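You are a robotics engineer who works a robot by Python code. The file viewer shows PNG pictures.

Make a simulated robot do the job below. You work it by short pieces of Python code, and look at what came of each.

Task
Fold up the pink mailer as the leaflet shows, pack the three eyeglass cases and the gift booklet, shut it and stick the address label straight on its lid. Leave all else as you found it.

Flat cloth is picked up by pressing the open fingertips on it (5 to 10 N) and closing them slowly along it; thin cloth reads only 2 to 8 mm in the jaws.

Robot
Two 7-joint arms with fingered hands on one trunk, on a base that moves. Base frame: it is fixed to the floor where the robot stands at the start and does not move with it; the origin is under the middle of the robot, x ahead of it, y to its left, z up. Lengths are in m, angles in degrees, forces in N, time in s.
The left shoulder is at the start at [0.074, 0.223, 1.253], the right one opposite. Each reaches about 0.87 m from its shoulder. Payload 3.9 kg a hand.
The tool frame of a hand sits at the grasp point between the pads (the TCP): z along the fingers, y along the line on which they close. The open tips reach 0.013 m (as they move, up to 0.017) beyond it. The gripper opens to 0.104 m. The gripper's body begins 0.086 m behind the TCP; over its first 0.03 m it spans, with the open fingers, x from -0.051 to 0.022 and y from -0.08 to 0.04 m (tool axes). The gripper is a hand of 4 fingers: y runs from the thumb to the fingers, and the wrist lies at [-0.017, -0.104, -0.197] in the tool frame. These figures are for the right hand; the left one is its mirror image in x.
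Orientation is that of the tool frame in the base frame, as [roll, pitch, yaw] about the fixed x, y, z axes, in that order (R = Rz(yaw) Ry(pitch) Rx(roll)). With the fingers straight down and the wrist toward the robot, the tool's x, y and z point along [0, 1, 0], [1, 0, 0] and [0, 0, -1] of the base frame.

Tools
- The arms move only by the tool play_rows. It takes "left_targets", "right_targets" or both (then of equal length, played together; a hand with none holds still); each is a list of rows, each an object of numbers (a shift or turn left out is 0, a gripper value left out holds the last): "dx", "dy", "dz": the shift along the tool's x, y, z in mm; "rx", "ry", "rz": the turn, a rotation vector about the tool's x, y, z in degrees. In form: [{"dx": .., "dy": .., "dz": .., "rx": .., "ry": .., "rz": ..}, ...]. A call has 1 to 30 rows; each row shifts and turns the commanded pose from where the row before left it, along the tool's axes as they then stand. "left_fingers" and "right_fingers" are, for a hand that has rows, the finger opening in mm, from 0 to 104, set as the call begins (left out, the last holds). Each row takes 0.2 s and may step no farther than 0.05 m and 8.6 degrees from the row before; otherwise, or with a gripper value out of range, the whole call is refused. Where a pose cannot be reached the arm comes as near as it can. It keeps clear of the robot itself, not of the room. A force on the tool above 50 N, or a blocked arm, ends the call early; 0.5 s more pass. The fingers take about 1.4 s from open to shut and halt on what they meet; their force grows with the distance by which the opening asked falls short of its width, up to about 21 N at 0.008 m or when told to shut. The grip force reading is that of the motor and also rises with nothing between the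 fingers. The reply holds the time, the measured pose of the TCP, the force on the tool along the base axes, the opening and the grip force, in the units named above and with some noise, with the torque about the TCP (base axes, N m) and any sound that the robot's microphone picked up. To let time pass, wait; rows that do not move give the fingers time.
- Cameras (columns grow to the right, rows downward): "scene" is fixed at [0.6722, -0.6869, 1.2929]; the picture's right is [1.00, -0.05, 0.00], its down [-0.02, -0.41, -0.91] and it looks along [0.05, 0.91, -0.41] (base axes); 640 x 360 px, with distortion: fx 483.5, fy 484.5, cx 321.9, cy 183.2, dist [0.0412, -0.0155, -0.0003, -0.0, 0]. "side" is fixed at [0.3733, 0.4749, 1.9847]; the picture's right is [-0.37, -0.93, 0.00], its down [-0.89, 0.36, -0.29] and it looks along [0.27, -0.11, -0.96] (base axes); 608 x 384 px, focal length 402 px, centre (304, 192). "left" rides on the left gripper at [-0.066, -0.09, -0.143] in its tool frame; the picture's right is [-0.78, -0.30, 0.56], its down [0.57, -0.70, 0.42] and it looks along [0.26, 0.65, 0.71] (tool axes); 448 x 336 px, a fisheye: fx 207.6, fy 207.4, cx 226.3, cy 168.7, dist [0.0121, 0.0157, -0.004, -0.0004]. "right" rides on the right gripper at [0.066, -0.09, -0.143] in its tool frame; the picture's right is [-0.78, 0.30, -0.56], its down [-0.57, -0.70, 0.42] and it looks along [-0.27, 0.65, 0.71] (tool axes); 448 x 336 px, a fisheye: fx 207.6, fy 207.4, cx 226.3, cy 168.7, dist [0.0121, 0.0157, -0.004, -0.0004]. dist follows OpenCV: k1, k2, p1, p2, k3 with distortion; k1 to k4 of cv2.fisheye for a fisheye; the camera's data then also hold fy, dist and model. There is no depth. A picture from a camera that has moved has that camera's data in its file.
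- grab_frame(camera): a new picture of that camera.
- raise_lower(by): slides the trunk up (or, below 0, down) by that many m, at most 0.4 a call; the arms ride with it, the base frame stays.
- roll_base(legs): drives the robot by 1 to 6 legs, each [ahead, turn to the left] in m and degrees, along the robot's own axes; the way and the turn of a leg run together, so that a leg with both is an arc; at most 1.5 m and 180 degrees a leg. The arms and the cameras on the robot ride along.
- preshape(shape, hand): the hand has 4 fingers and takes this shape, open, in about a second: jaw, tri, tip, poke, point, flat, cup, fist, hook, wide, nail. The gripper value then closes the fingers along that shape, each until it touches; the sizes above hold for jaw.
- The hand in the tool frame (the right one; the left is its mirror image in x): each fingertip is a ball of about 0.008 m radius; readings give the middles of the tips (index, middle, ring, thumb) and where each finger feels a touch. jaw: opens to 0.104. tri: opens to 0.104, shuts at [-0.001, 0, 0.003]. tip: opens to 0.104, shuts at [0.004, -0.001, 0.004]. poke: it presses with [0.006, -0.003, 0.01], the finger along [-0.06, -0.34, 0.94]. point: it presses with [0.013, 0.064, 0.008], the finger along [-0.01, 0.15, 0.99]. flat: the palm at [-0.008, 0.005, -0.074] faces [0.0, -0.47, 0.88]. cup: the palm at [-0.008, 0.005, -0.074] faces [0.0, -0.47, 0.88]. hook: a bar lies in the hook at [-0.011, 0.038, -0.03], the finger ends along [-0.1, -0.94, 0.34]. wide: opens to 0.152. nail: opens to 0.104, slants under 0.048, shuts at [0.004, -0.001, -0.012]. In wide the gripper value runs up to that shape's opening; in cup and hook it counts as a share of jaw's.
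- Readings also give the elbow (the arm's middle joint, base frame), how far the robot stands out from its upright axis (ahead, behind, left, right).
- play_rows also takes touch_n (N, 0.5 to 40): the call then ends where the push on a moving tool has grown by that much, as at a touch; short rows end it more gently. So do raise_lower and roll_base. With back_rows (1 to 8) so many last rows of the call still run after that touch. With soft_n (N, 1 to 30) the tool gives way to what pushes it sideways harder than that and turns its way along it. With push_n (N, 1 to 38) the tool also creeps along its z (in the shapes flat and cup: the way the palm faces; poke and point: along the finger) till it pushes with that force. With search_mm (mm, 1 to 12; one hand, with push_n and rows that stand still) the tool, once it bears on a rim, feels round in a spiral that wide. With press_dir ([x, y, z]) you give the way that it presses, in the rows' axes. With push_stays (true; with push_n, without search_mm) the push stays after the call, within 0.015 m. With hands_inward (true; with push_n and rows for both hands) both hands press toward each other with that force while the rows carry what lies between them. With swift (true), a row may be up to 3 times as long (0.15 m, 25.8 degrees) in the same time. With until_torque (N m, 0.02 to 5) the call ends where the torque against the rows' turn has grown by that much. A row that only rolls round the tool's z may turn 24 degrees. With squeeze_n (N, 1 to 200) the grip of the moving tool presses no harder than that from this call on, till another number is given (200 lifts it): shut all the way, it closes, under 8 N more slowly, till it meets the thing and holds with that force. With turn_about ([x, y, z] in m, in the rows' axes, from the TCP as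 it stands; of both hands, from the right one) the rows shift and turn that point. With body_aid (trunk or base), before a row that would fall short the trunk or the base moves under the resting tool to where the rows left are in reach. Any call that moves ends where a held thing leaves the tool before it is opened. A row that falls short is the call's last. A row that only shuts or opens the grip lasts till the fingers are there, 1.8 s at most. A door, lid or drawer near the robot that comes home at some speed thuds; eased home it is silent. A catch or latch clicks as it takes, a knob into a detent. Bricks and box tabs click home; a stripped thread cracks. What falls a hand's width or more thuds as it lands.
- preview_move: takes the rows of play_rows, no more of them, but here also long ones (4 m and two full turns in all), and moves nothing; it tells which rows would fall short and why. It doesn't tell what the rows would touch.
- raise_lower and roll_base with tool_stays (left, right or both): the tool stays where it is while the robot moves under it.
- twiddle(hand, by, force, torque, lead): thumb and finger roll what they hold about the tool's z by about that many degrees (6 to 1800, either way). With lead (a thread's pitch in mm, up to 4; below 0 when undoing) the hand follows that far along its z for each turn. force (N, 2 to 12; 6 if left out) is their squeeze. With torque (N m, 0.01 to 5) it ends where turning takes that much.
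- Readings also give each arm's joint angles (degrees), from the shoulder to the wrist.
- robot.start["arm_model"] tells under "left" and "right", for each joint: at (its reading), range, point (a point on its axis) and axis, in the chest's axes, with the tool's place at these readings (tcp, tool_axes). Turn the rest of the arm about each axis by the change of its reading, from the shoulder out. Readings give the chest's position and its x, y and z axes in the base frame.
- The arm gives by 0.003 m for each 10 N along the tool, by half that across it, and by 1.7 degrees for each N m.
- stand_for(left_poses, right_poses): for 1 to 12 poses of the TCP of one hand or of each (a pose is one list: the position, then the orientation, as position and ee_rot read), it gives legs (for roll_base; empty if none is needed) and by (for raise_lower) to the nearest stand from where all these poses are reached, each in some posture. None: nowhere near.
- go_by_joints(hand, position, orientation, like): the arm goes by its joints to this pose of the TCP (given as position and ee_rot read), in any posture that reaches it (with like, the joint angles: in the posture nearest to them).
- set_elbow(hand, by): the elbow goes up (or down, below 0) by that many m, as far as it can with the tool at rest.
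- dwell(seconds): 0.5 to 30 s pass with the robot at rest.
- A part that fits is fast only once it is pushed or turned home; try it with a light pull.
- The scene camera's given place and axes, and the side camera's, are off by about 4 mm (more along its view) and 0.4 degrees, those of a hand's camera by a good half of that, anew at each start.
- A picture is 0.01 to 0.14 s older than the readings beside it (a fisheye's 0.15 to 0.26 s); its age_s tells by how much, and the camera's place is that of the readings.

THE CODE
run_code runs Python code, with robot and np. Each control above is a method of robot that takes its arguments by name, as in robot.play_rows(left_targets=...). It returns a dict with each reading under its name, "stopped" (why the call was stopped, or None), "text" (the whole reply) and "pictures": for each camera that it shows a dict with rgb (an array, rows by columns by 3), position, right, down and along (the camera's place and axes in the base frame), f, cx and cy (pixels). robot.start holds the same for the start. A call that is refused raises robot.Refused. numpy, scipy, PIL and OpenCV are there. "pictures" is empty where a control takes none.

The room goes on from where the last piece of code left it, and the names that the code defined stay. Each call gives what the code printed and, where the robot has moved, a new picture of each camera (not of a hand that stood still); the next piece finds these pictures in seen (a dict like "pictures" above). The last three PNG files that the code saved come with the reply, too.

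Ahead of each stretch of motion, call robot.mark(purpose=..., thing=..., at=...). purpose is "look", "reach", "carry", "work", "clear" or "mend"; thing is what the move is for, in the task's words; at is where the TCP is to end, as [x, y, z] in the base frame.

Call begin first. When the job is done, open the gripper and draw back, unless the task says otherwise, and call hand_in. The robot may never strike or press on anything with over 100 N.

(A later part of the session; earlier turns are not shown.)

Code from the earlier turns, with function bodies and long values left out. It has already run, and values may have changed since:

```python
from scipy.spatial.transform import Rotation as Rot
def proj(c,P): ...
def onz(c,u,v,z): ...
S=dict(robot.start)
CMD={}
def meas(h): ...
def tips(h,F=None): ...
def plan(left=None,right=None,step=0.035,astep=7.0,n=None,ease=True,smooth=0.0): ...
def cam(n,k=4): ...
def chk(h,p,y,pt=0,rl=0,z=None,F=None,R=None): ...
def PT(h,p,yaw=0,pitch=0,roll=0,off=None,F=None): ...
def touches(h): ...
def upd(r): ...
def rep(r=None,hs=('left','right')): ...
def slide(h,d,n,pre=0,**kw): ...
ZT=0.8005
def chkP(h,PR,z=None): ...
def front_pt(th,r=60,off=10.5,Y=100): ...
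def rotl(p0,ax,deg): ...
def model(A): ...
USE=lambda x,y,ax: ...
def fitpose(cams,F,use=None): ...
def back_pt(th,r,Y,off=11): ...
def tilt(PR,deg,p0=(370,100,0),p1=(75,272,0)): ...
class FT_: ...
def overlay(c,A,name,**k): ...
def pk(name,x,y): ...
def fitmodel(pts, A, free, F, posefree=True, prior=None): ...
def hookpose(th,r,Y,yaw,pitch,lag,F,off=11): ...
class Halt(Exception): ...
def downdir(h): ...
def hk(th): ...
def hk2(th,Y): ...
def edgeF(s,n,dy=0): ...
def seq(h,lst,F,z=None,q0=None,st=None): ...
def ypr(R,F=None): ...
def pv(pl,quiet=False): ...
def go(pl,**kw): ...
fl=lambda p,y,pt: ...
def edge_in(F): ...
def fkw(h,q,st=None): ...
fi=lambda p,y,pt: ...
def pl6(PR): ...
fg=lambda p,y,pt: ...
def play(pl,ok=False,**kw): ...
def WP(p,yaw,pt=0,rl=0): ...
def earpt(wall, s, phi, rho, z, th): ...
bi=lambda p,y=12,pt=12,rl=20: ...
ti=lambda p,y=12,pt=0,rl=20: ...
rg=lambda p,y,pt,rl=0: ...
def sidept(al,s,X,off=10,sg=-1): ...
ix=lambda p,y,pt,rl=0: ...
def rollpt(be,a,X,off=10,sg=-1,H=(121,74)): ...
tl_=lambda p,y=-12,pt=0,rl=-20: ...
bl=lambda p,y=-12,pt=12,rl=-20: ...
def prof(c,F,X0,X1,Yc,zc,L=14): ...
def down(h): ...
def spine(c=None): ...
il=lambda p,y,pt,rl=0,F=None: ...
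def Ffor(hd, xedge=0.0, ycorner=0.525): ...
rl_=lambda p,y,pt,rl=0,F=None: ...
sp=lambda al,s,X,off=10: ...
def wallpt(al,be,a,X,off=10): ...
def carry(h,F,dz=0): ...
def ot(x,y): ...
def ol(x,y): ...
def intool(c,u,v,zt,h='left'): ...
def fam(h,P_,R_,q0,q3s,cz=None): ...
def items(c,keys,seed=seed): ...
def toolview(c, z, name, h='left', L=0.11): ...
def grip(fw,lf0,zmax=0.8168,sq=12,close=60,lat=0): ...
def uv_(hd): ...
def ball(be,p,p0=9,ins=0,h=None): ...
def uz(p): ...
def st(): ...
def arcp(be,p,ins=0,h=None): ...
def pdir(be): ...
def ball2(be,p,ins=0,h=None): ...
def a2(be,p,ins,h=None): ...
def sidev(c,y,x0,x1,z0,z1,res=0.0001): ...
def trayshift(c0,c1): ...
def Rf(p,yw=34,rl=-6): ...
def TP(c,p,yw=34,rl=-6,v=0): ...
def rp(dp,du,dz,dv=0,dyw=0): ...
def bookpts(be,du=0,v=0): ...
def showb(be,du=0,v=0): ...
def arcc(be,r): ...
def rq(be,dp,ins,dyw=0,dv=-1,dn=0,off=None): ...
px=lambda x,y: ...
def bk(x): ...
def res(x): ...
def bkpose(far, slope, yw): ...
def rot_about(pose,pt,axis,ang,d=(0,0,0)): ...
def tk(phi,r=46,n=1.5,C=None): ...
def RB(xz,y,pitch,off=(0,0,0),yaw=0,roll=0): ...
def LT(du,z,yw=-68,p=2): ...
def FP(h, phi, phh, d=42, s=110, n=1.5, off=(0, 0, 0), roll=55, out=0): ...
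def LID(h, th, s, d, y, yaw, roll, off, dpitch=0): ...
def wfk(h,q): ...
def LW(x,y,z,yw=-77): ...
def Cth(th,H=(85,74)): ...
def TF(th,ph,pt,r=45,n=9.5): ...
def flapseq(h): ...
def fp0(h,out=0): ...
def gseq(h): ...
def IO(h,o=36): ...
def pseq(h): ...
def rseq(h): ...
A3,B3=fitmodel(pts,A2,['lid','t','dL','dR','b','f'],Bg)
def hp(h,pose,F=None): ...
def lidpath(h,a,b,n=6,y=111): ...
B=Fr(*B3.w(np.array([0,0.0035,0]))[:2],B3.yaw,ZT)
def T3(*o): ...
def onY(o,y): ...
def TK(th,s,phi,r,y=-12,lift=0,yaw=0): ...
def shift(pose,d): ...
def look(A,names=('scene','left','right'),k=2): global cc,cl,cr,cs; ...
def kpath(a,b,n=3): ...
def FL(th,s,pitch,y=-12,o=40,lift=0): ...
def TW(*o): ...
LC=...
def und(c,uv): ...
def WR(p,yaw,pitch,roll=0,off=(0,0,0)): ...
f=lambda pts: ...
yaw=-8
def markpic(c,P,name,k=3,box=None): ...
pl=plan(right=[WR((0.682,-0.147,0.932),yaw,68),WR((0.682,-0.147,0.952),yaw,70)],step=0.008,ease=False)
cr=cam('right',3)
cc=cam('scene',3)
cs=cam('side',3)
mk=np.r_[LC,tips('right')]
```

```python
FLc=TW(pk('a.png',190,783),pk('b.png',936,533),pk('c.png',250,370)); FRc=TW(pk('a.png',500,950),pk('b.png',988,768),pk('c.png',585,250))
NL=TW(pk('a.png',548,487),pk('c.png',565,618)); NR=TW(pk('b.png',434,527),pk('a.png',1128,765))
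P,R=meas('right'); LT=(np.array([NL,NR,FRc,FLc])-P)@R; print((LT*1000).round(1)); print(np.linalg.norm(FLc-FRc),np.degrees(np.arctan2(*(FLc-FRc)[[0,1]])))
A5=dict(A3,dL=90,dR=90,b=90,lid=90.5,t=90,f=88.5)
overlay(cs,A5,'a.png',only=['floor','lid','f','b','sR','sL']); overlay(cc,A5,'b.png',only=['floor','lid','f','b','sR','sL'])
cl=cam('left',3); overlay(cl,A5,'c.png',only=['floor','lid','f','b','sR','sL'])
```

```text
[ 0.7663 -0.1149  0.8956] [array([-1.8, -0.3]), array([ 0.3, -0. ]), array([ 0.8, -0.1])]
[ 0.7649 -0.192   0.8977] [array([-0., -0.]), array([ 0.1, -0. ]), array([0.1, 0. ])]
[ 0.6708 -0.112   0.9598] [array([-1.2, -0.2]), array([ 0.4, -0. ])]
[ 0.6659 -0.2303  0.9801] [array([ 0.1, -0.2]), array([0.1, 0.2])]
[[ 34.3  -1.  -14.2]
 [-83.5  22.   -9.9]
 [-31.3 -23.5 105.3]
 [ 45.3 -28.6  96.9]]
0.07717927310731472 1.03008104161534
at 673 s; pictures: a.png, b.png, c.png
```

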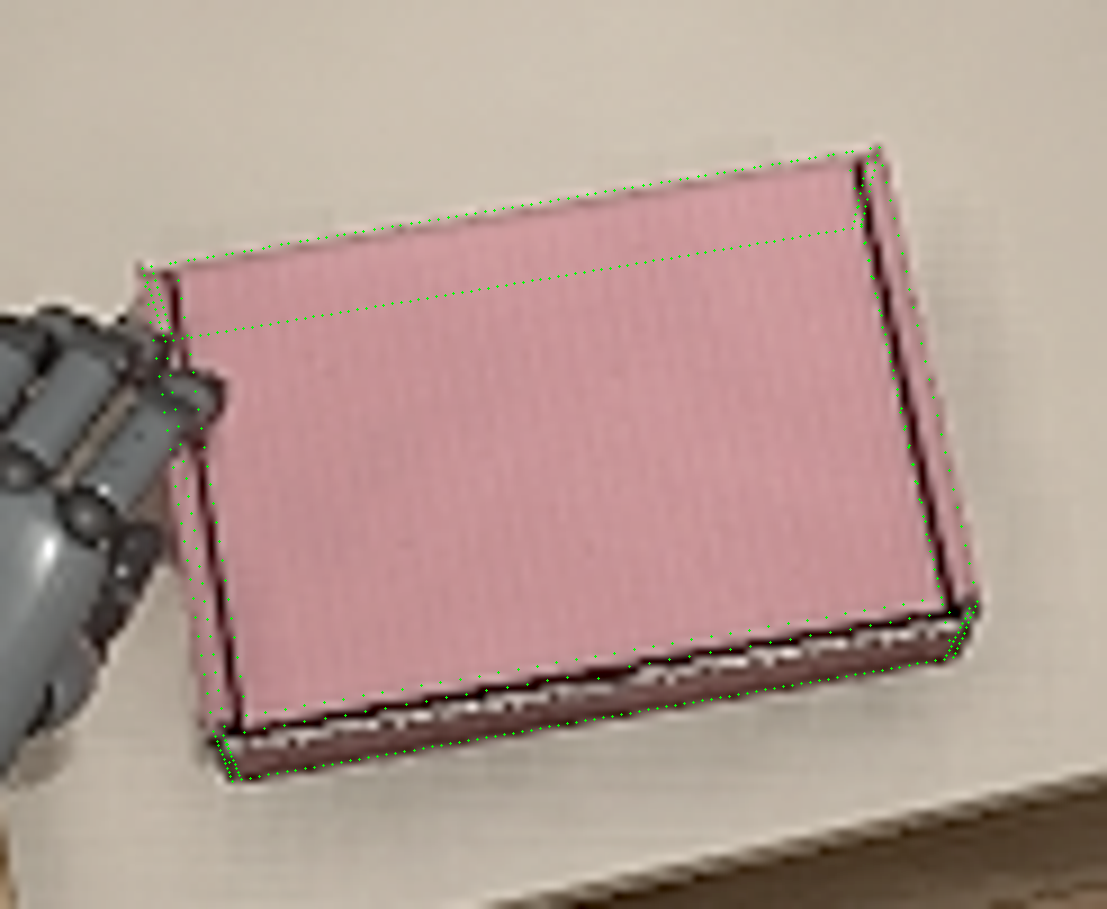

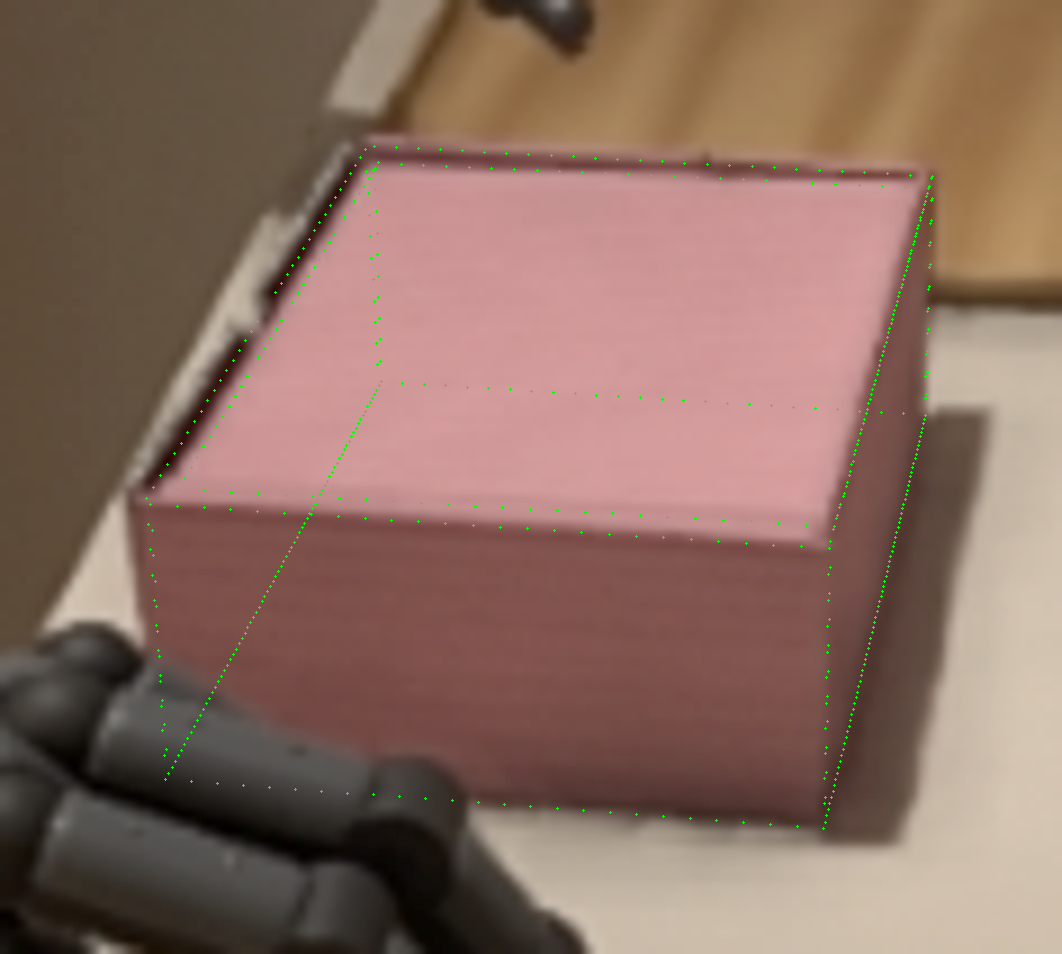

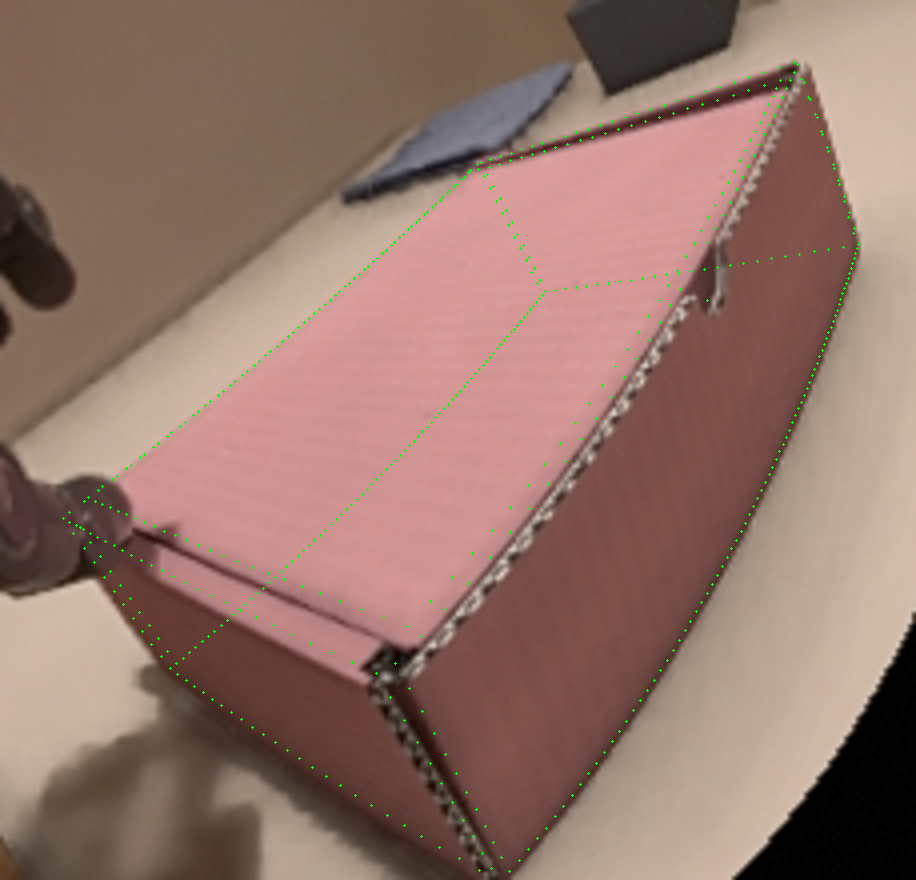

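```python
P,R=meas('right'); FE=(FLc+FRc)/2-P
Rz=lambda a:Rot.from_euler('z',a,degrees=True).as_matrix()
dy=B.yaw+1.0
Rt=Rz(dy)@CMD['right'][1]
Pt=B.w(np.array([0.057,-0.0185,0.0755+0.012]))-Rz(dy)@FE-np.array([0,0,0.002])
print(B.b(Pt)*1000, ypr(Rt) if True else '')
w=[(np.array([0.672,-0.09,0.975]),Rz(-2)@CMD['right'][1]),(np.array([0.662,0.22,0.975]),Rz(dy*0.9)@CMD['right'][1]),(Pt+[0,0,0.012],Rt),(Pt,Rt)]
pl=plan(right=w,step=0.03,smooth=0.6)
print(pv(pl)); seq('right',w,B,q0=S['right_joint angles'])
```

```text
[-29.1872 -14.5601 144.7353] (np.float64(-7.0), np.float64(70.0), np.float64(0.0))
18 rows; every row is in reach
True
r [  53. -429.  174.] q [ 21.  23.  10.  70. -29.  19.  50.] 0.0 0.0 elb [0.16 0.12 0.9 ]
r [ -20. -127.  174.] q [ 11.  14. -24.  95. -91. -32. 101.] 0.0 0.0 elb [0.13 0.18 0.86]
r [-29. -15. 157.] q [ 15.   2. -33.  85. -98. -43. 100.] 0.0 0.0 elb [0.16 0.24 0.86]
r [-29. -15. 145.] q [  15.    3.  -33.   84. -100.  -44.  102.] 0.0 0.0 elb [0.16 0.24 0.86]
at 673 s; pictures: scene, side
```

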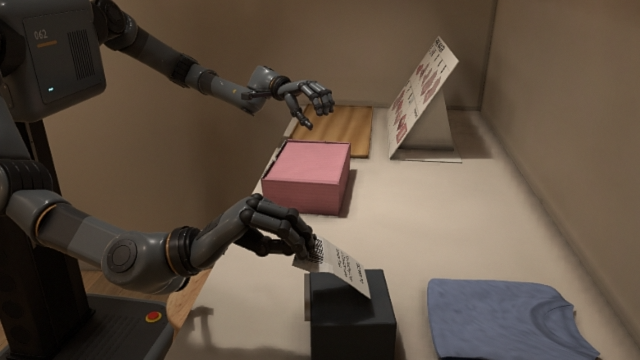

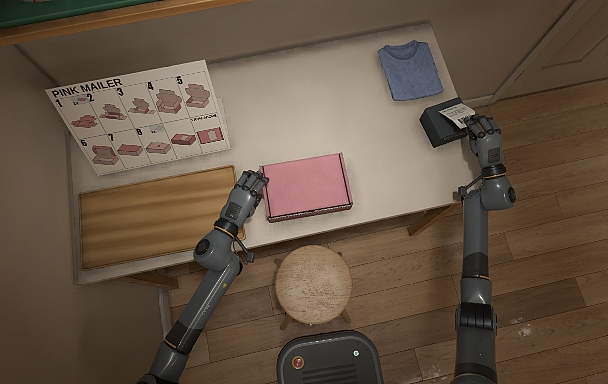

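```python
robot.mark(purpose='carry',thing='address label',at=list(B.w(np.array([-0.043,-0.0155,0.108]))))
w[-1]=(Pt+[0,0,0.005],Rt); w[-2]=(Pt+[-0.004,-0.02,0.02],Rt)
pl=plan(right=w,step=0.03,smooth=0.6)
r=go(pl,hold=3)
cr=cam('right',3); cc=cam('scene',4); cs=cam('side',4); cl=cam('left',3)
TG=B.w(np.array([[-57.5,20,72],[-57.5,-57,72],[57.5,-57,75.5],[57.5,20,75.5]])/1000)
def pics():
    mk=TG
    markpic(cl,mk,'a.png',5,(220,70,448,300)); markpic(cc,mk,'b.png',9,(240,90,370,200)); markpic(cs,mk,'c.png',12,(255,140,360,235))
pics()
```

```text
t 679.2 stopped: None
  | left_mean force: [0.44, -0.18, -0.1]
  | right_mean force: [0.12, 0.05, 0.03]
  | right_touch: [[0.0068, -0.0007, 0.0028], [-0.012, 0.0008, 0.0028], -, [-0.0007, 0.0001, 0.0033]]
  | right joints allow a turn about the tool's z of: [60.0, -60.0]
right B pos [-32.  -13.2 152.1] err [-2.8  1.3  2.4] F(B) [ 0.8 -0.7 -1.2] w 0.0 gf 14.1 q [26, 19, -45, 107, 114, 61, -102] elb [0.2  0.16 0.89]
    tips [[-25.1, -7.0, 155.2], [-28.0, -24.5, 157.0], [-36.4, -41.7, 153.5], [-32.1, -13.2, 145.7]]
    touch(B) right [[-28.8, -6.8, 150.5], [-30.6, -25.5, 151.9], None, [-29.0, -14.3, 151.1]]
at 679 s; pictures: scene, right, side, a.png, b.png, c.png
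```

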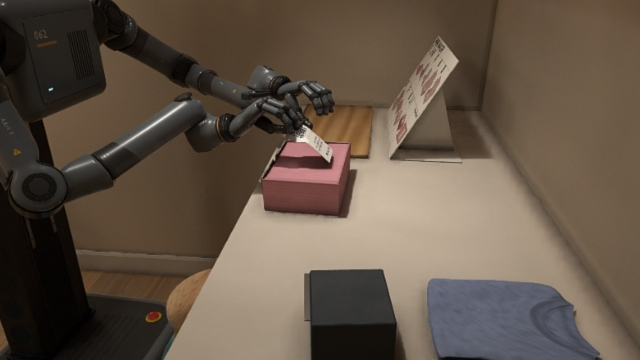

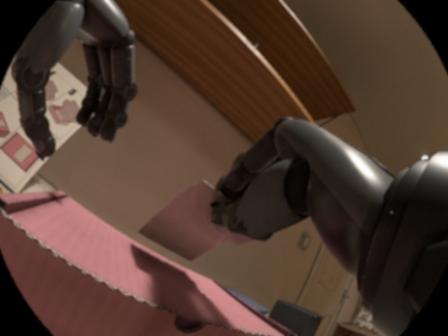

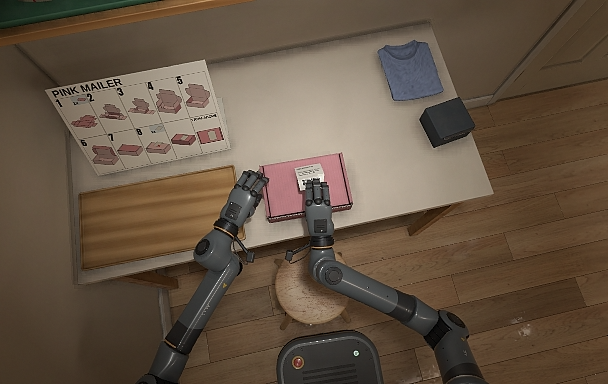

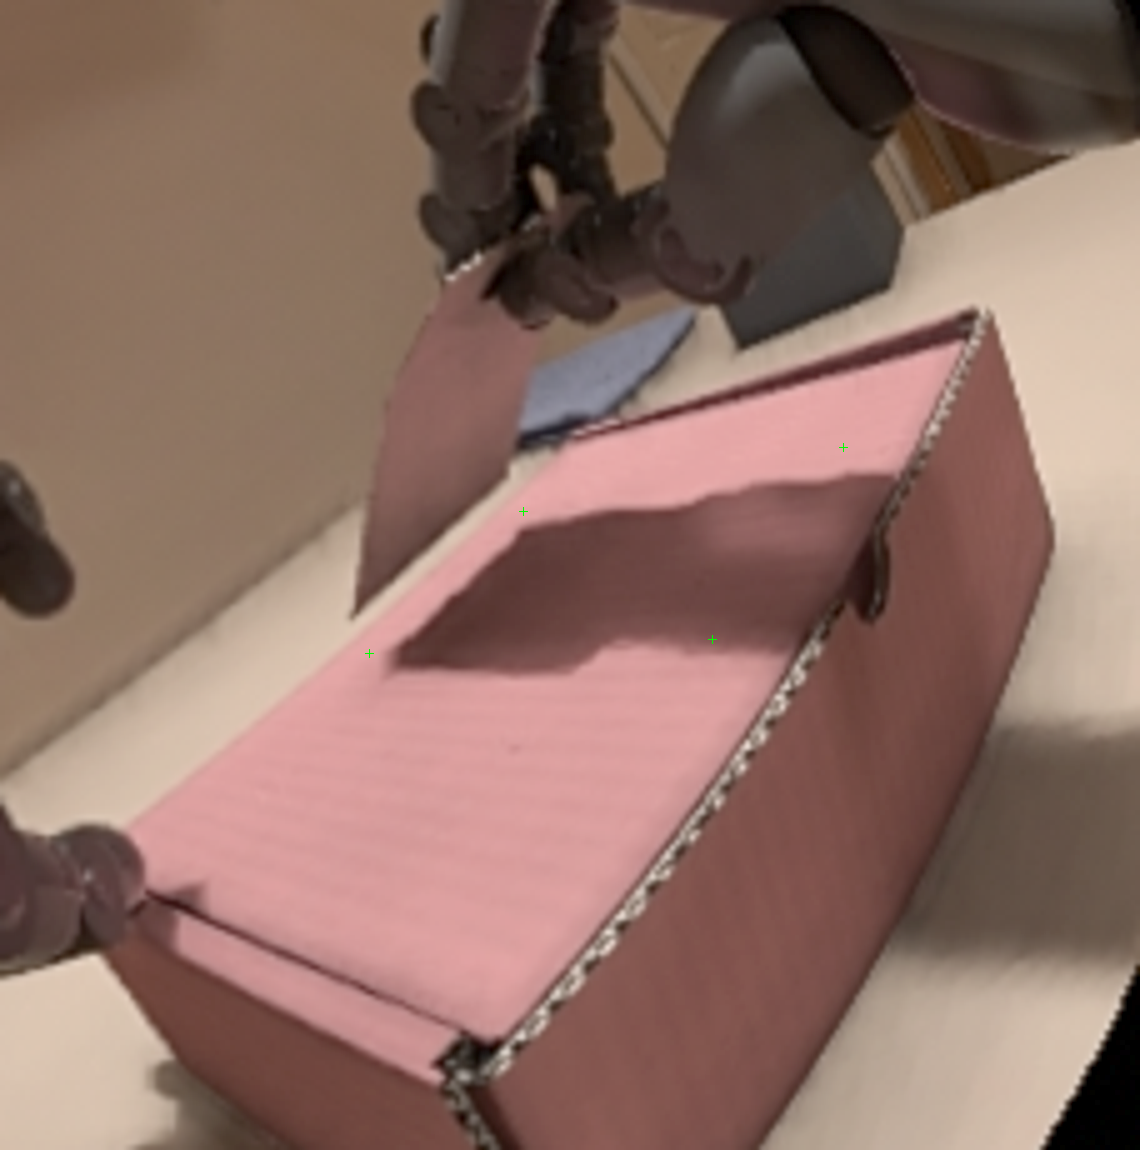

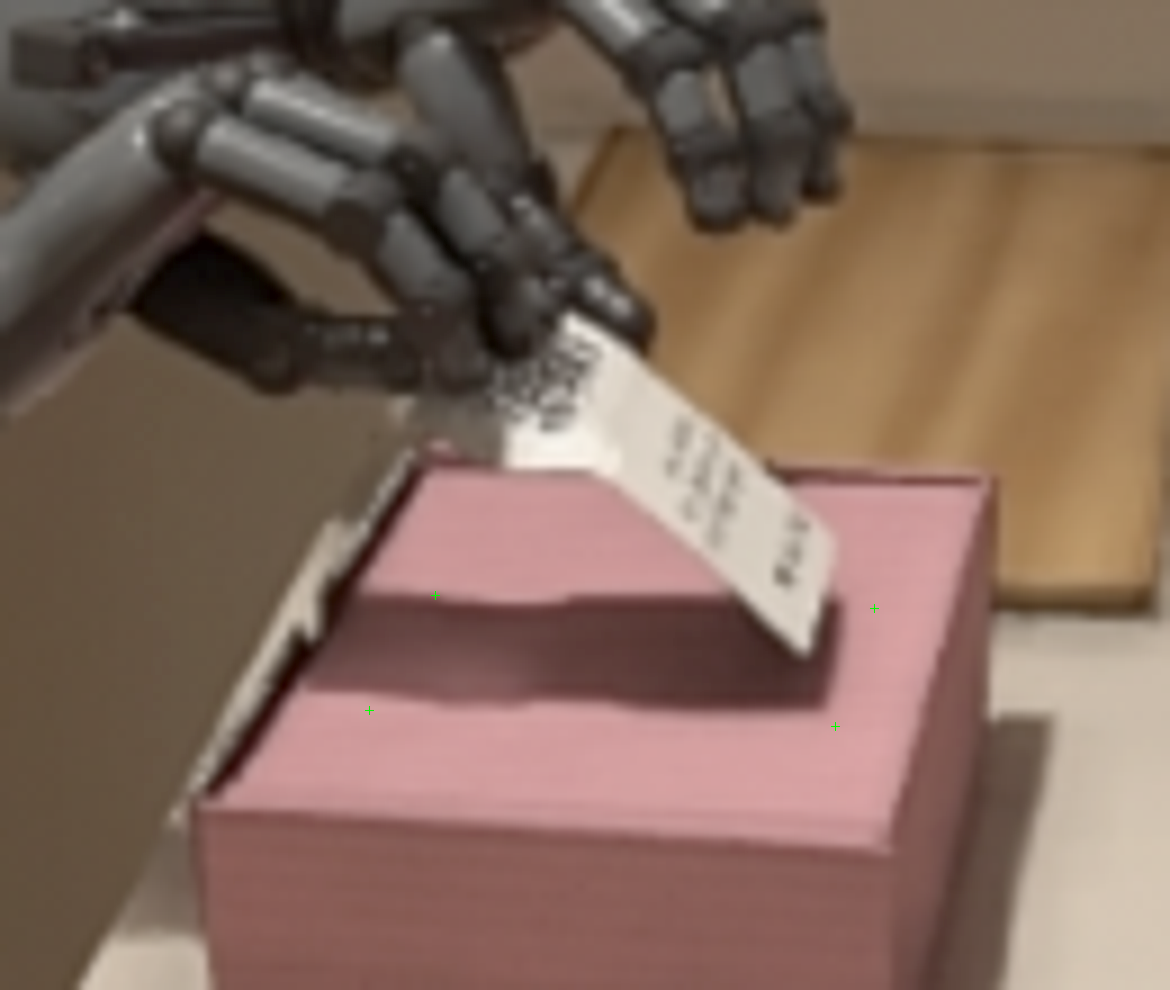

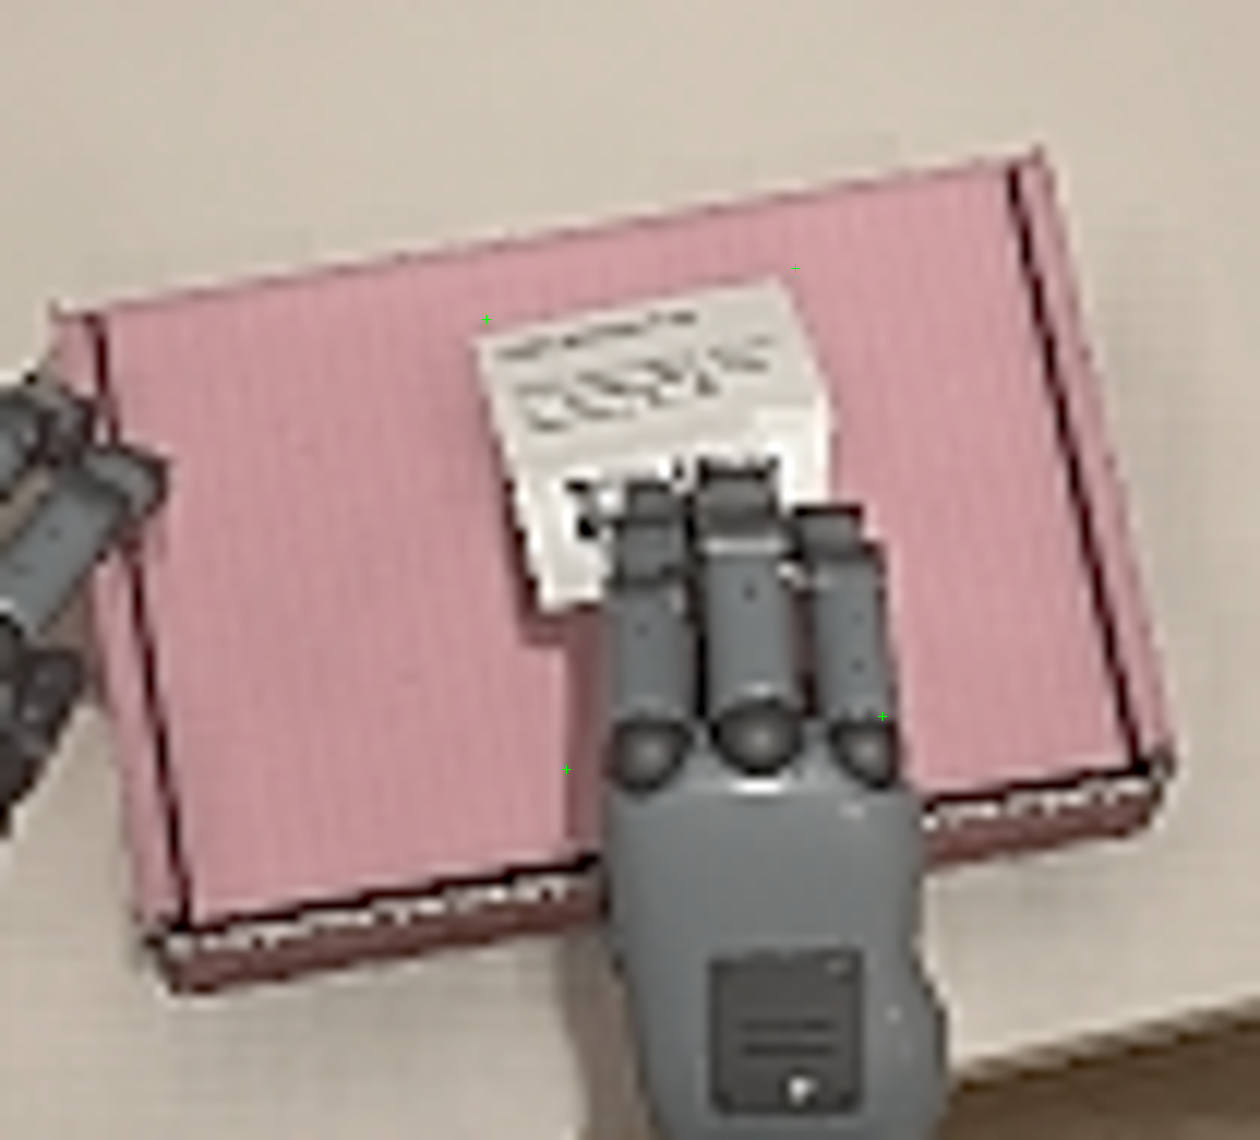

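```python
fl=T3(pk('a.png',352,617),pk('b.png',836,540),pk('c.png',471,340)); fr=T3(pk('a.png',509,472),pk('b.png',806,658),pk('c.png',781,277)); nl=T3(pk('a.png',445,280),pk('c.png',542,612))
print(fl,fr,nl,sep='\n')
print('edge yaw',np.degrees(np.arctan2(fr[0][0]-fl[0][0],fl[0][1]-fr[0][1])),'left side yaw',np.degrees(np.arctan2(fl[0][1]-nl[0][1],fl[0][0]-nl[0][0])))
def oz(name,x,y,z): c,u,v=pk(name,x,y); return (B.b(onz(c,u,v,ZT+z/1000))*1000).round(1)
print('lid corners',oz('c.png',100,315,75),oz('c.png',1012,163,75),oz('c.png',190,928,72),oz('c.png',1135,765,72))
print('label far, side cam',oz('c.png',471,340,fl[0][2]),oz('c.png',781,277,fr[0][2]))
```

```text
(array([46.9, 25.4, 91.1]), [array([-0.1, -0.4]), array([0.1, 0.2]), array([-0.1,  0.1])])
(array([ 49.8, -52. ,  91. ]), [array([-0.1,  0.2]), array([ 0.1, -0.1]), array([0.2, 0.1])])
(array([-42.8,  23.1, 157.4]), [array([ 0.9, -0.3]), array([-0.2, -0.2])])
edge yaw 2.145737385997046 left side yaw 1.468800714385823
lid corners [ 75.2 113.   75. ] [  75.9 -115.2   75. ] [-80.3 114.3  72. ] [ -79.8 -114.1   72. ]
label far, side cam [47.2 25.  91.1] [ 50.2 -51.6  91. ]
at 679 s; pictures: none, as the robot has not moved
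```

```python
fe=B.w((fl[0]+fr[0])/2000); P0,R0=CMD['right']
Rn=Rz(-1.7)@R0; Pn=fe+Rz(-1.7)@(P0-fe)+B.R@np.array([7.2,-5.7,-11.5])/1000
r=go(plan(right=[(Pn,Rn)],step=0.005),hold=2)
cr=cam('right',3); cc=cam('scene',4); cs=cam('side',4); cl=cam('left',3)
TG=B.w(np.array([[-59.5,19.5,72],[-59.5,-57.5,72],[55.5,-57.5,75.5],[55.5,19.5,75.5]])/1000)
pics()
```

```text
t 680.5 stopped: None
  | left_mean force: [0.18, 0.09, 0.23]
  | right_mean force: [-0.08, 0.01, -0.34]
  | right_touch: [[0.0069, -0.0007, 0.003], [-0.0114, 0.0012, 0.0027], -, [-0.0005, 0.0005, 0.0023]]
  | right joints allow a turn about the tool's z of: [60.0, -60.0]
right B pos [-23.3 -19.6 140.2] err [-1.3 -1.6  2. ] F(B) [-0.5 -0.4 -0.3] w 0.0 gf 13.9 q [27, 18, -45, 104, 112, 62, -100] elb [0.2  0.16 0.89]
    tips [[-16.2, -13.6, 143.3], [-20.4, -31.1, 144.7], [-28.5, -47.9, 141.6], [-23.4, -19.6, 133.8]]
    touch(B) right [[-19.7, -13.2, 138.5], [-22.2, -31.3, 140.4], None, [-21.1, -20.4, 139.9]]
at 681 s; pictures: scene, right, side, a.png, b.png, c.png
```

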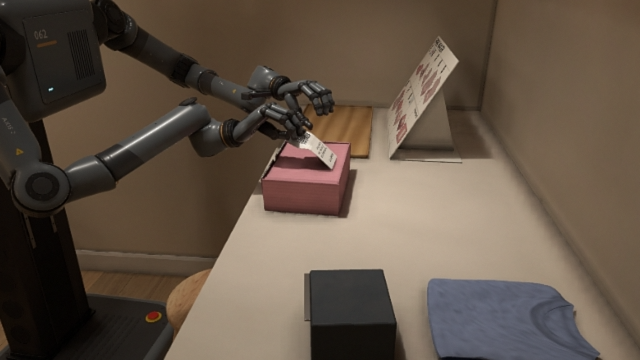

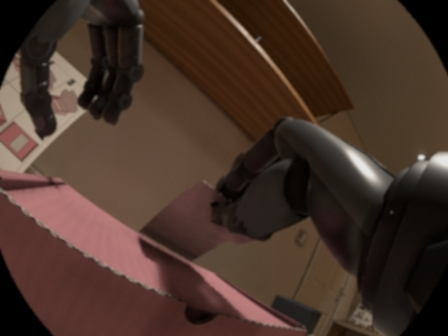

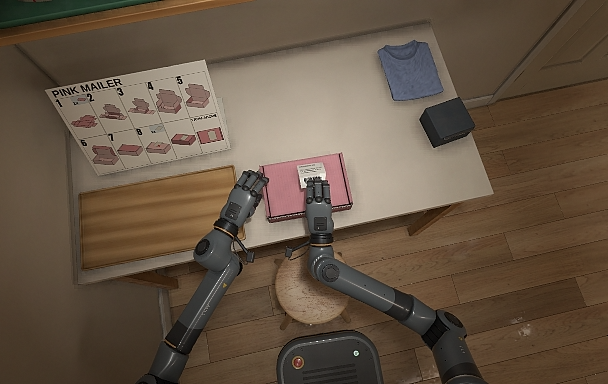

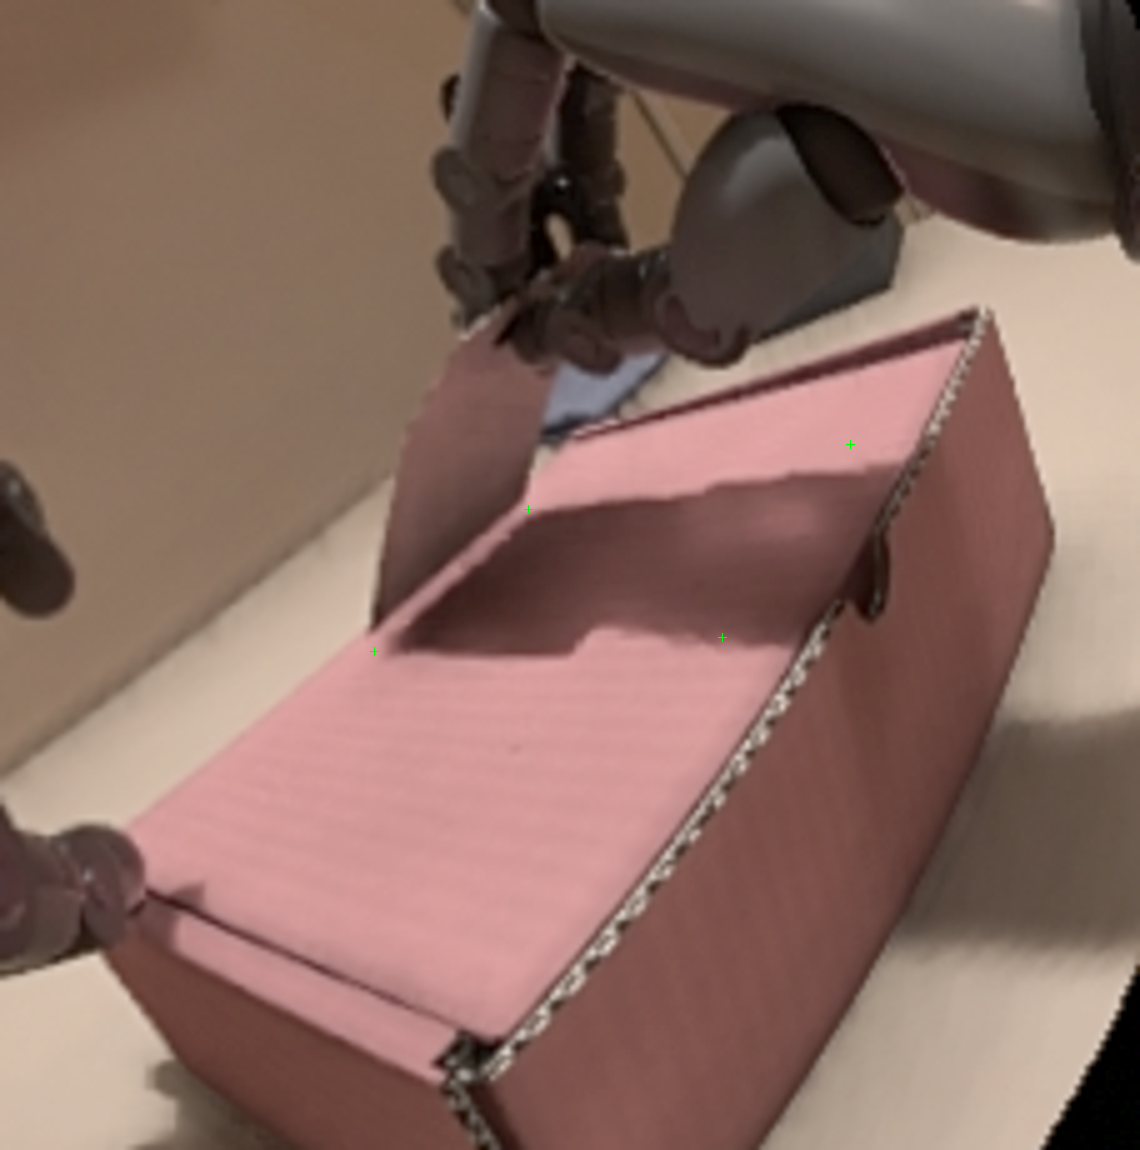

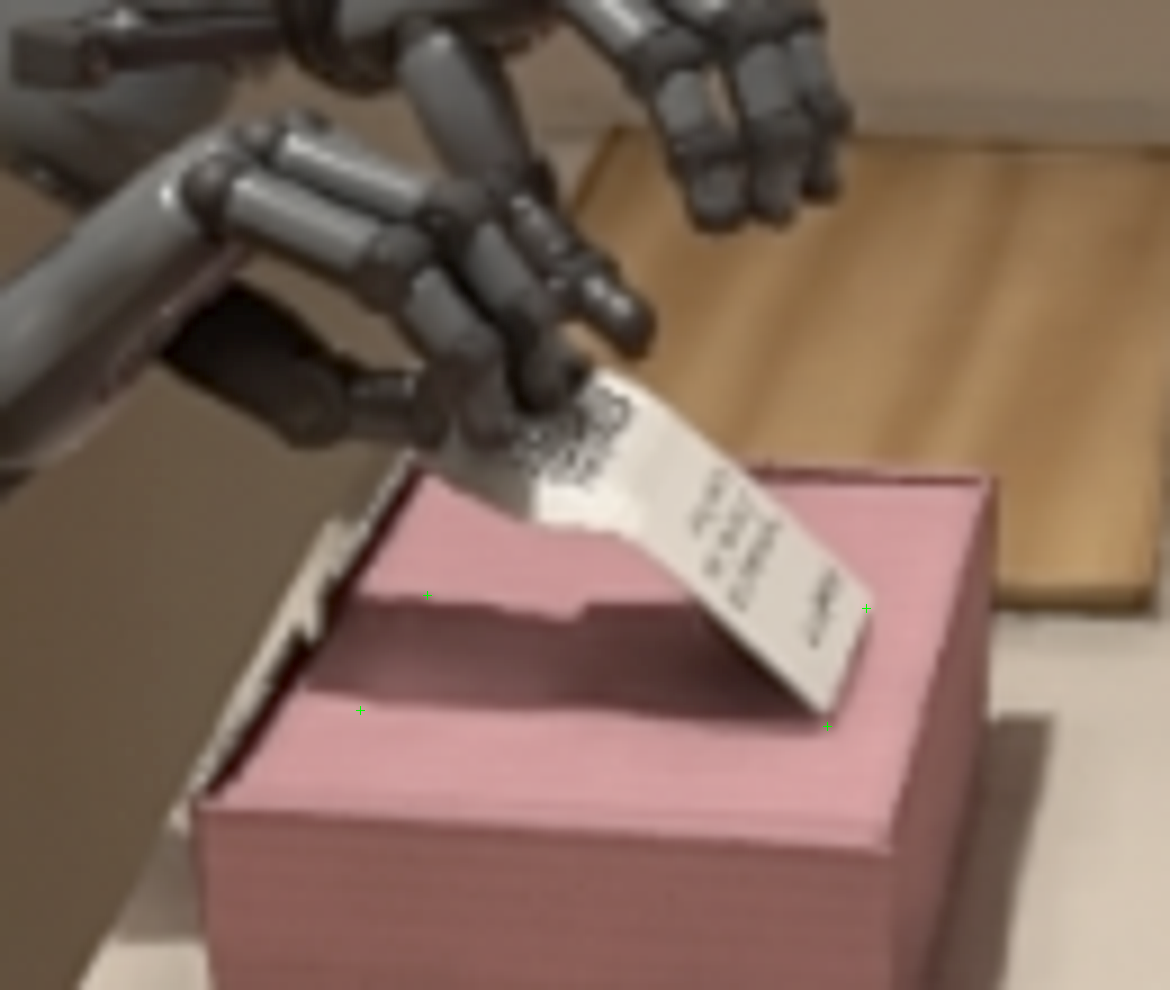

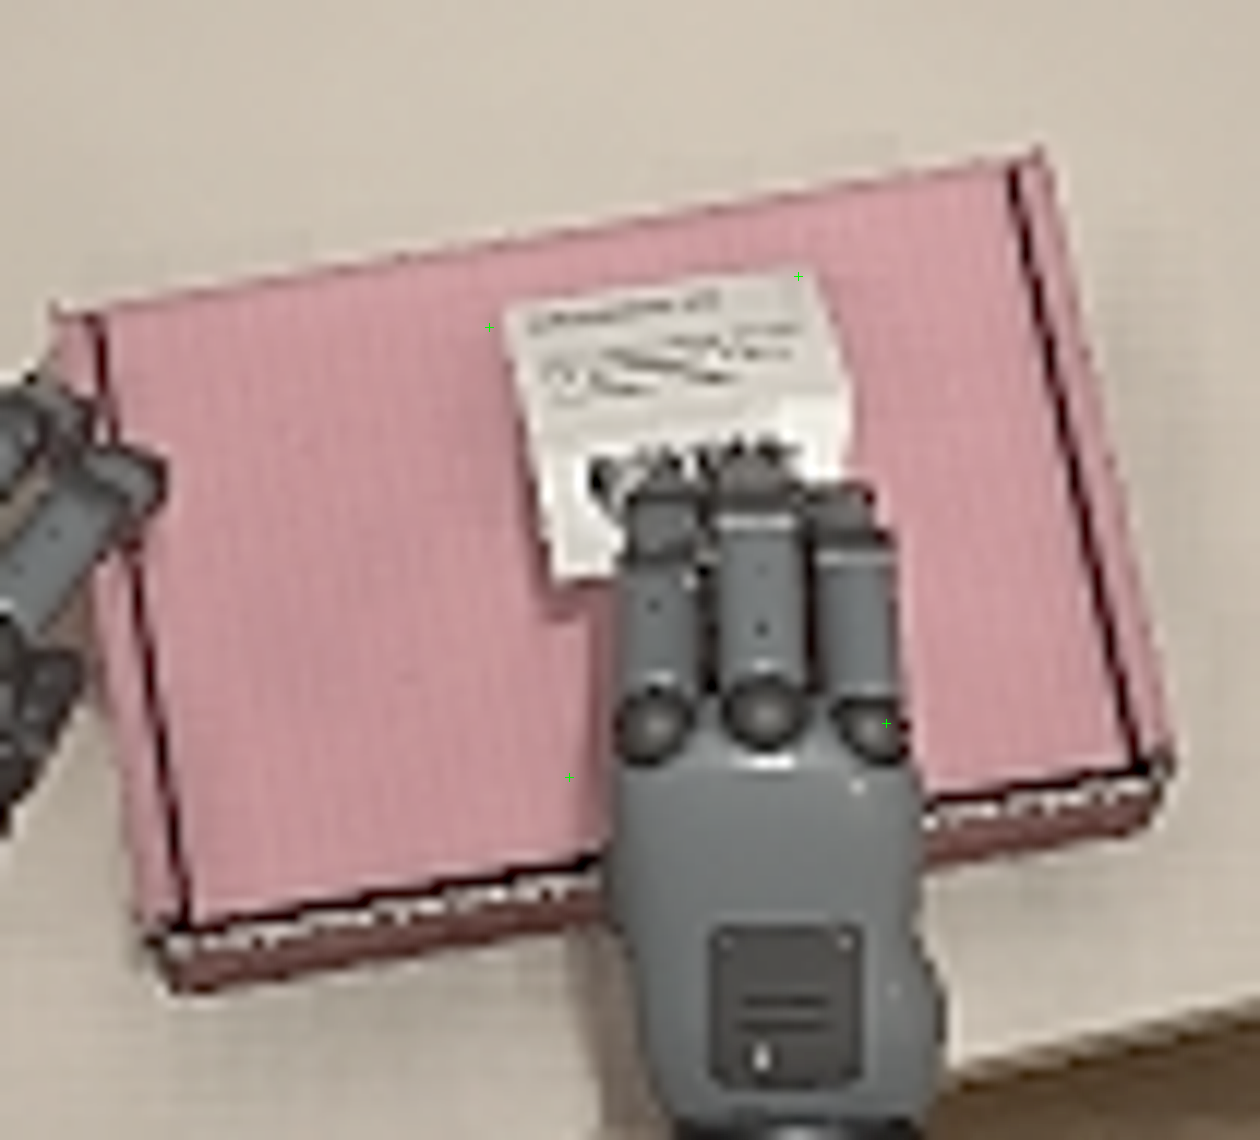

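```python
fl=T3(pk('a.png',371,630),pk('b.png',871,597),pk('c.png',499,306)); fr=T3(pk('a.png',526,498),pk('b.png',828,716),pk('c.png',810,263)); nl=T3(pk('a.png',460,340),pk('c.png',554,582))
print(fl,fr,nl,sep='\n')
print('edge yaw',np.degrees(np.arctan2(fr[0][0]-fl[0][0],fl[0][1]-fr[0][1])),'left side yaw',np.degrees(np.arctan2(fl[0][1]-nl[0][1],fl[0][0]-nl[0][0])))
print(ypr(meas('right')[1]),ypr(CMD['right'][1]))
# subpixel far edge in the side picture
from scipy.ndimage import map_coordinates
def edge(c,a,b,z,w=6,n=15,ch=1):
    a=np.array(a,float);b=np.array(b,float); d=(b-a)/np.linalg.norm(b-a); nn=np.array([-d[1],d[0]]); out=[]
    g=c['rgb'][...,ch].astype(float); t=np.linspace(-w,w,49)
    for s in np.linspace(0.08,0.92,n):
        pts=np.array([np.r_[a+(b-a)*s+nn*k,z] for k in t]); uv=proj(c,B.w(pts/1000))
        v=map_coordinates(g,[uv[:,1],uv[:,0]],order=1); dv=np.diff(v); sg=np.sign(v[-1]-v[0]); dv=np.clip(dv*sg,0,None)**2
        out.append(a+(b-a)*s+nn*((t[1:]+t[:-1])/2@dv/dv.sum()))
    out=np.array(out); m=out.mean(0); u=np.linalg.svd(out-m)[2][0]; u*=np.sign(u@d)
    return m.round(1),round(float(np.degrees(np.arctan2(u[1],u[0]))),2)
print('label far',edge(cs,(57,18),(57,-59),80,w=5)); print('lid back',edge(cs,(76,100),(76,-100),75))
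```

```text
(array([57.7, 16. , 80.4]), [array([-0.2,  0.1]), array([ 0.3, -0.1]), array([0.2, 0.3])])
(array([ 56.5, -60.2,  79.1]), [array([-0. , -0.4]), array([0.2, 0.2]), array([-0.1,  0.2])])
(array([-32.9,  18.5, 145.2]), [array([ 0.6, -0.2]), array([-0.2, -0.1])])
edge yaw -0.9022211615301581 left side yaw -1.5806082815739704
(np.float64(-8.8), np.float64(70.0), np.float64(-0.1)) (np.float64(-8.7), np.float64(70.0), np.float64(0.0))
label far (array([ 56.5, -20.5]), -90.21)
lid back (array([77.9,  0. ]), -90.07)
at 681 s; pictures: none, as the robot has not moved
```

```python
fe=B.w((fl[0]+fr[0])/2000); P0,R0=CMD['right']
Rn=Rz(0.4)@R0; P1=fe+Rz(0.4)@(P0-fe)+B.R@np.array([-2.0,3.5,-3.0])/1000
w=[(P1,Rn),shift((P1,Rn),(-0.5,0,-3)),shift((P1,Rn),(-8.5,0,-15)),shift((P1,Rn),(-14.5,0,-28))]
robot.mark(purpose='carry',thing='address label',at=list(w[-1][0]))
r=go(plan(right=w,step=0.005),hold=2)
cr=cam('right',3); cc=cam('scene',4); cs=cam('side',4); cl=cam('left',3)
pics()
```

```text
t 682.9 stopped: None
  | left_mean force: [-0.27, -0.07, 0.34]
  | right_mean force: [0.24, -0.05, 0.13]
  | right_touch: [[0.0067, 0.0001, 0.0037], [-0.0107, 0.0009, 0.0031], -, [-0.0001, -0.0006, 0.0035]]
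  | right joints allow a turn about the tool's z of: [60.0, -70.0]
right B pos [-40.6 -15.6 111. ] err [-2.1 -0.6  3.8] F(B) [ 0.6 -0.1 -0.5] w 0.0 gf 13.8 q [24, 18, -48, 103, 108, 62, -96] elb [0.18 0.17 0.89]
    tips [[-33.5, -9.6, 114.1], [-37.6, -27.1, 115.5], [-45.5, -44.0, 112.5], [-40.7, -15.6, 104.6]]
    touch(B) right [[-36.2, -9.5, 109.8], [-39.0, -26.7, 110.8], None, [-37.6, -16.2, 109.2]]
at 683 s; pictures: scene, right, side, a.png, b.png, c.png
```

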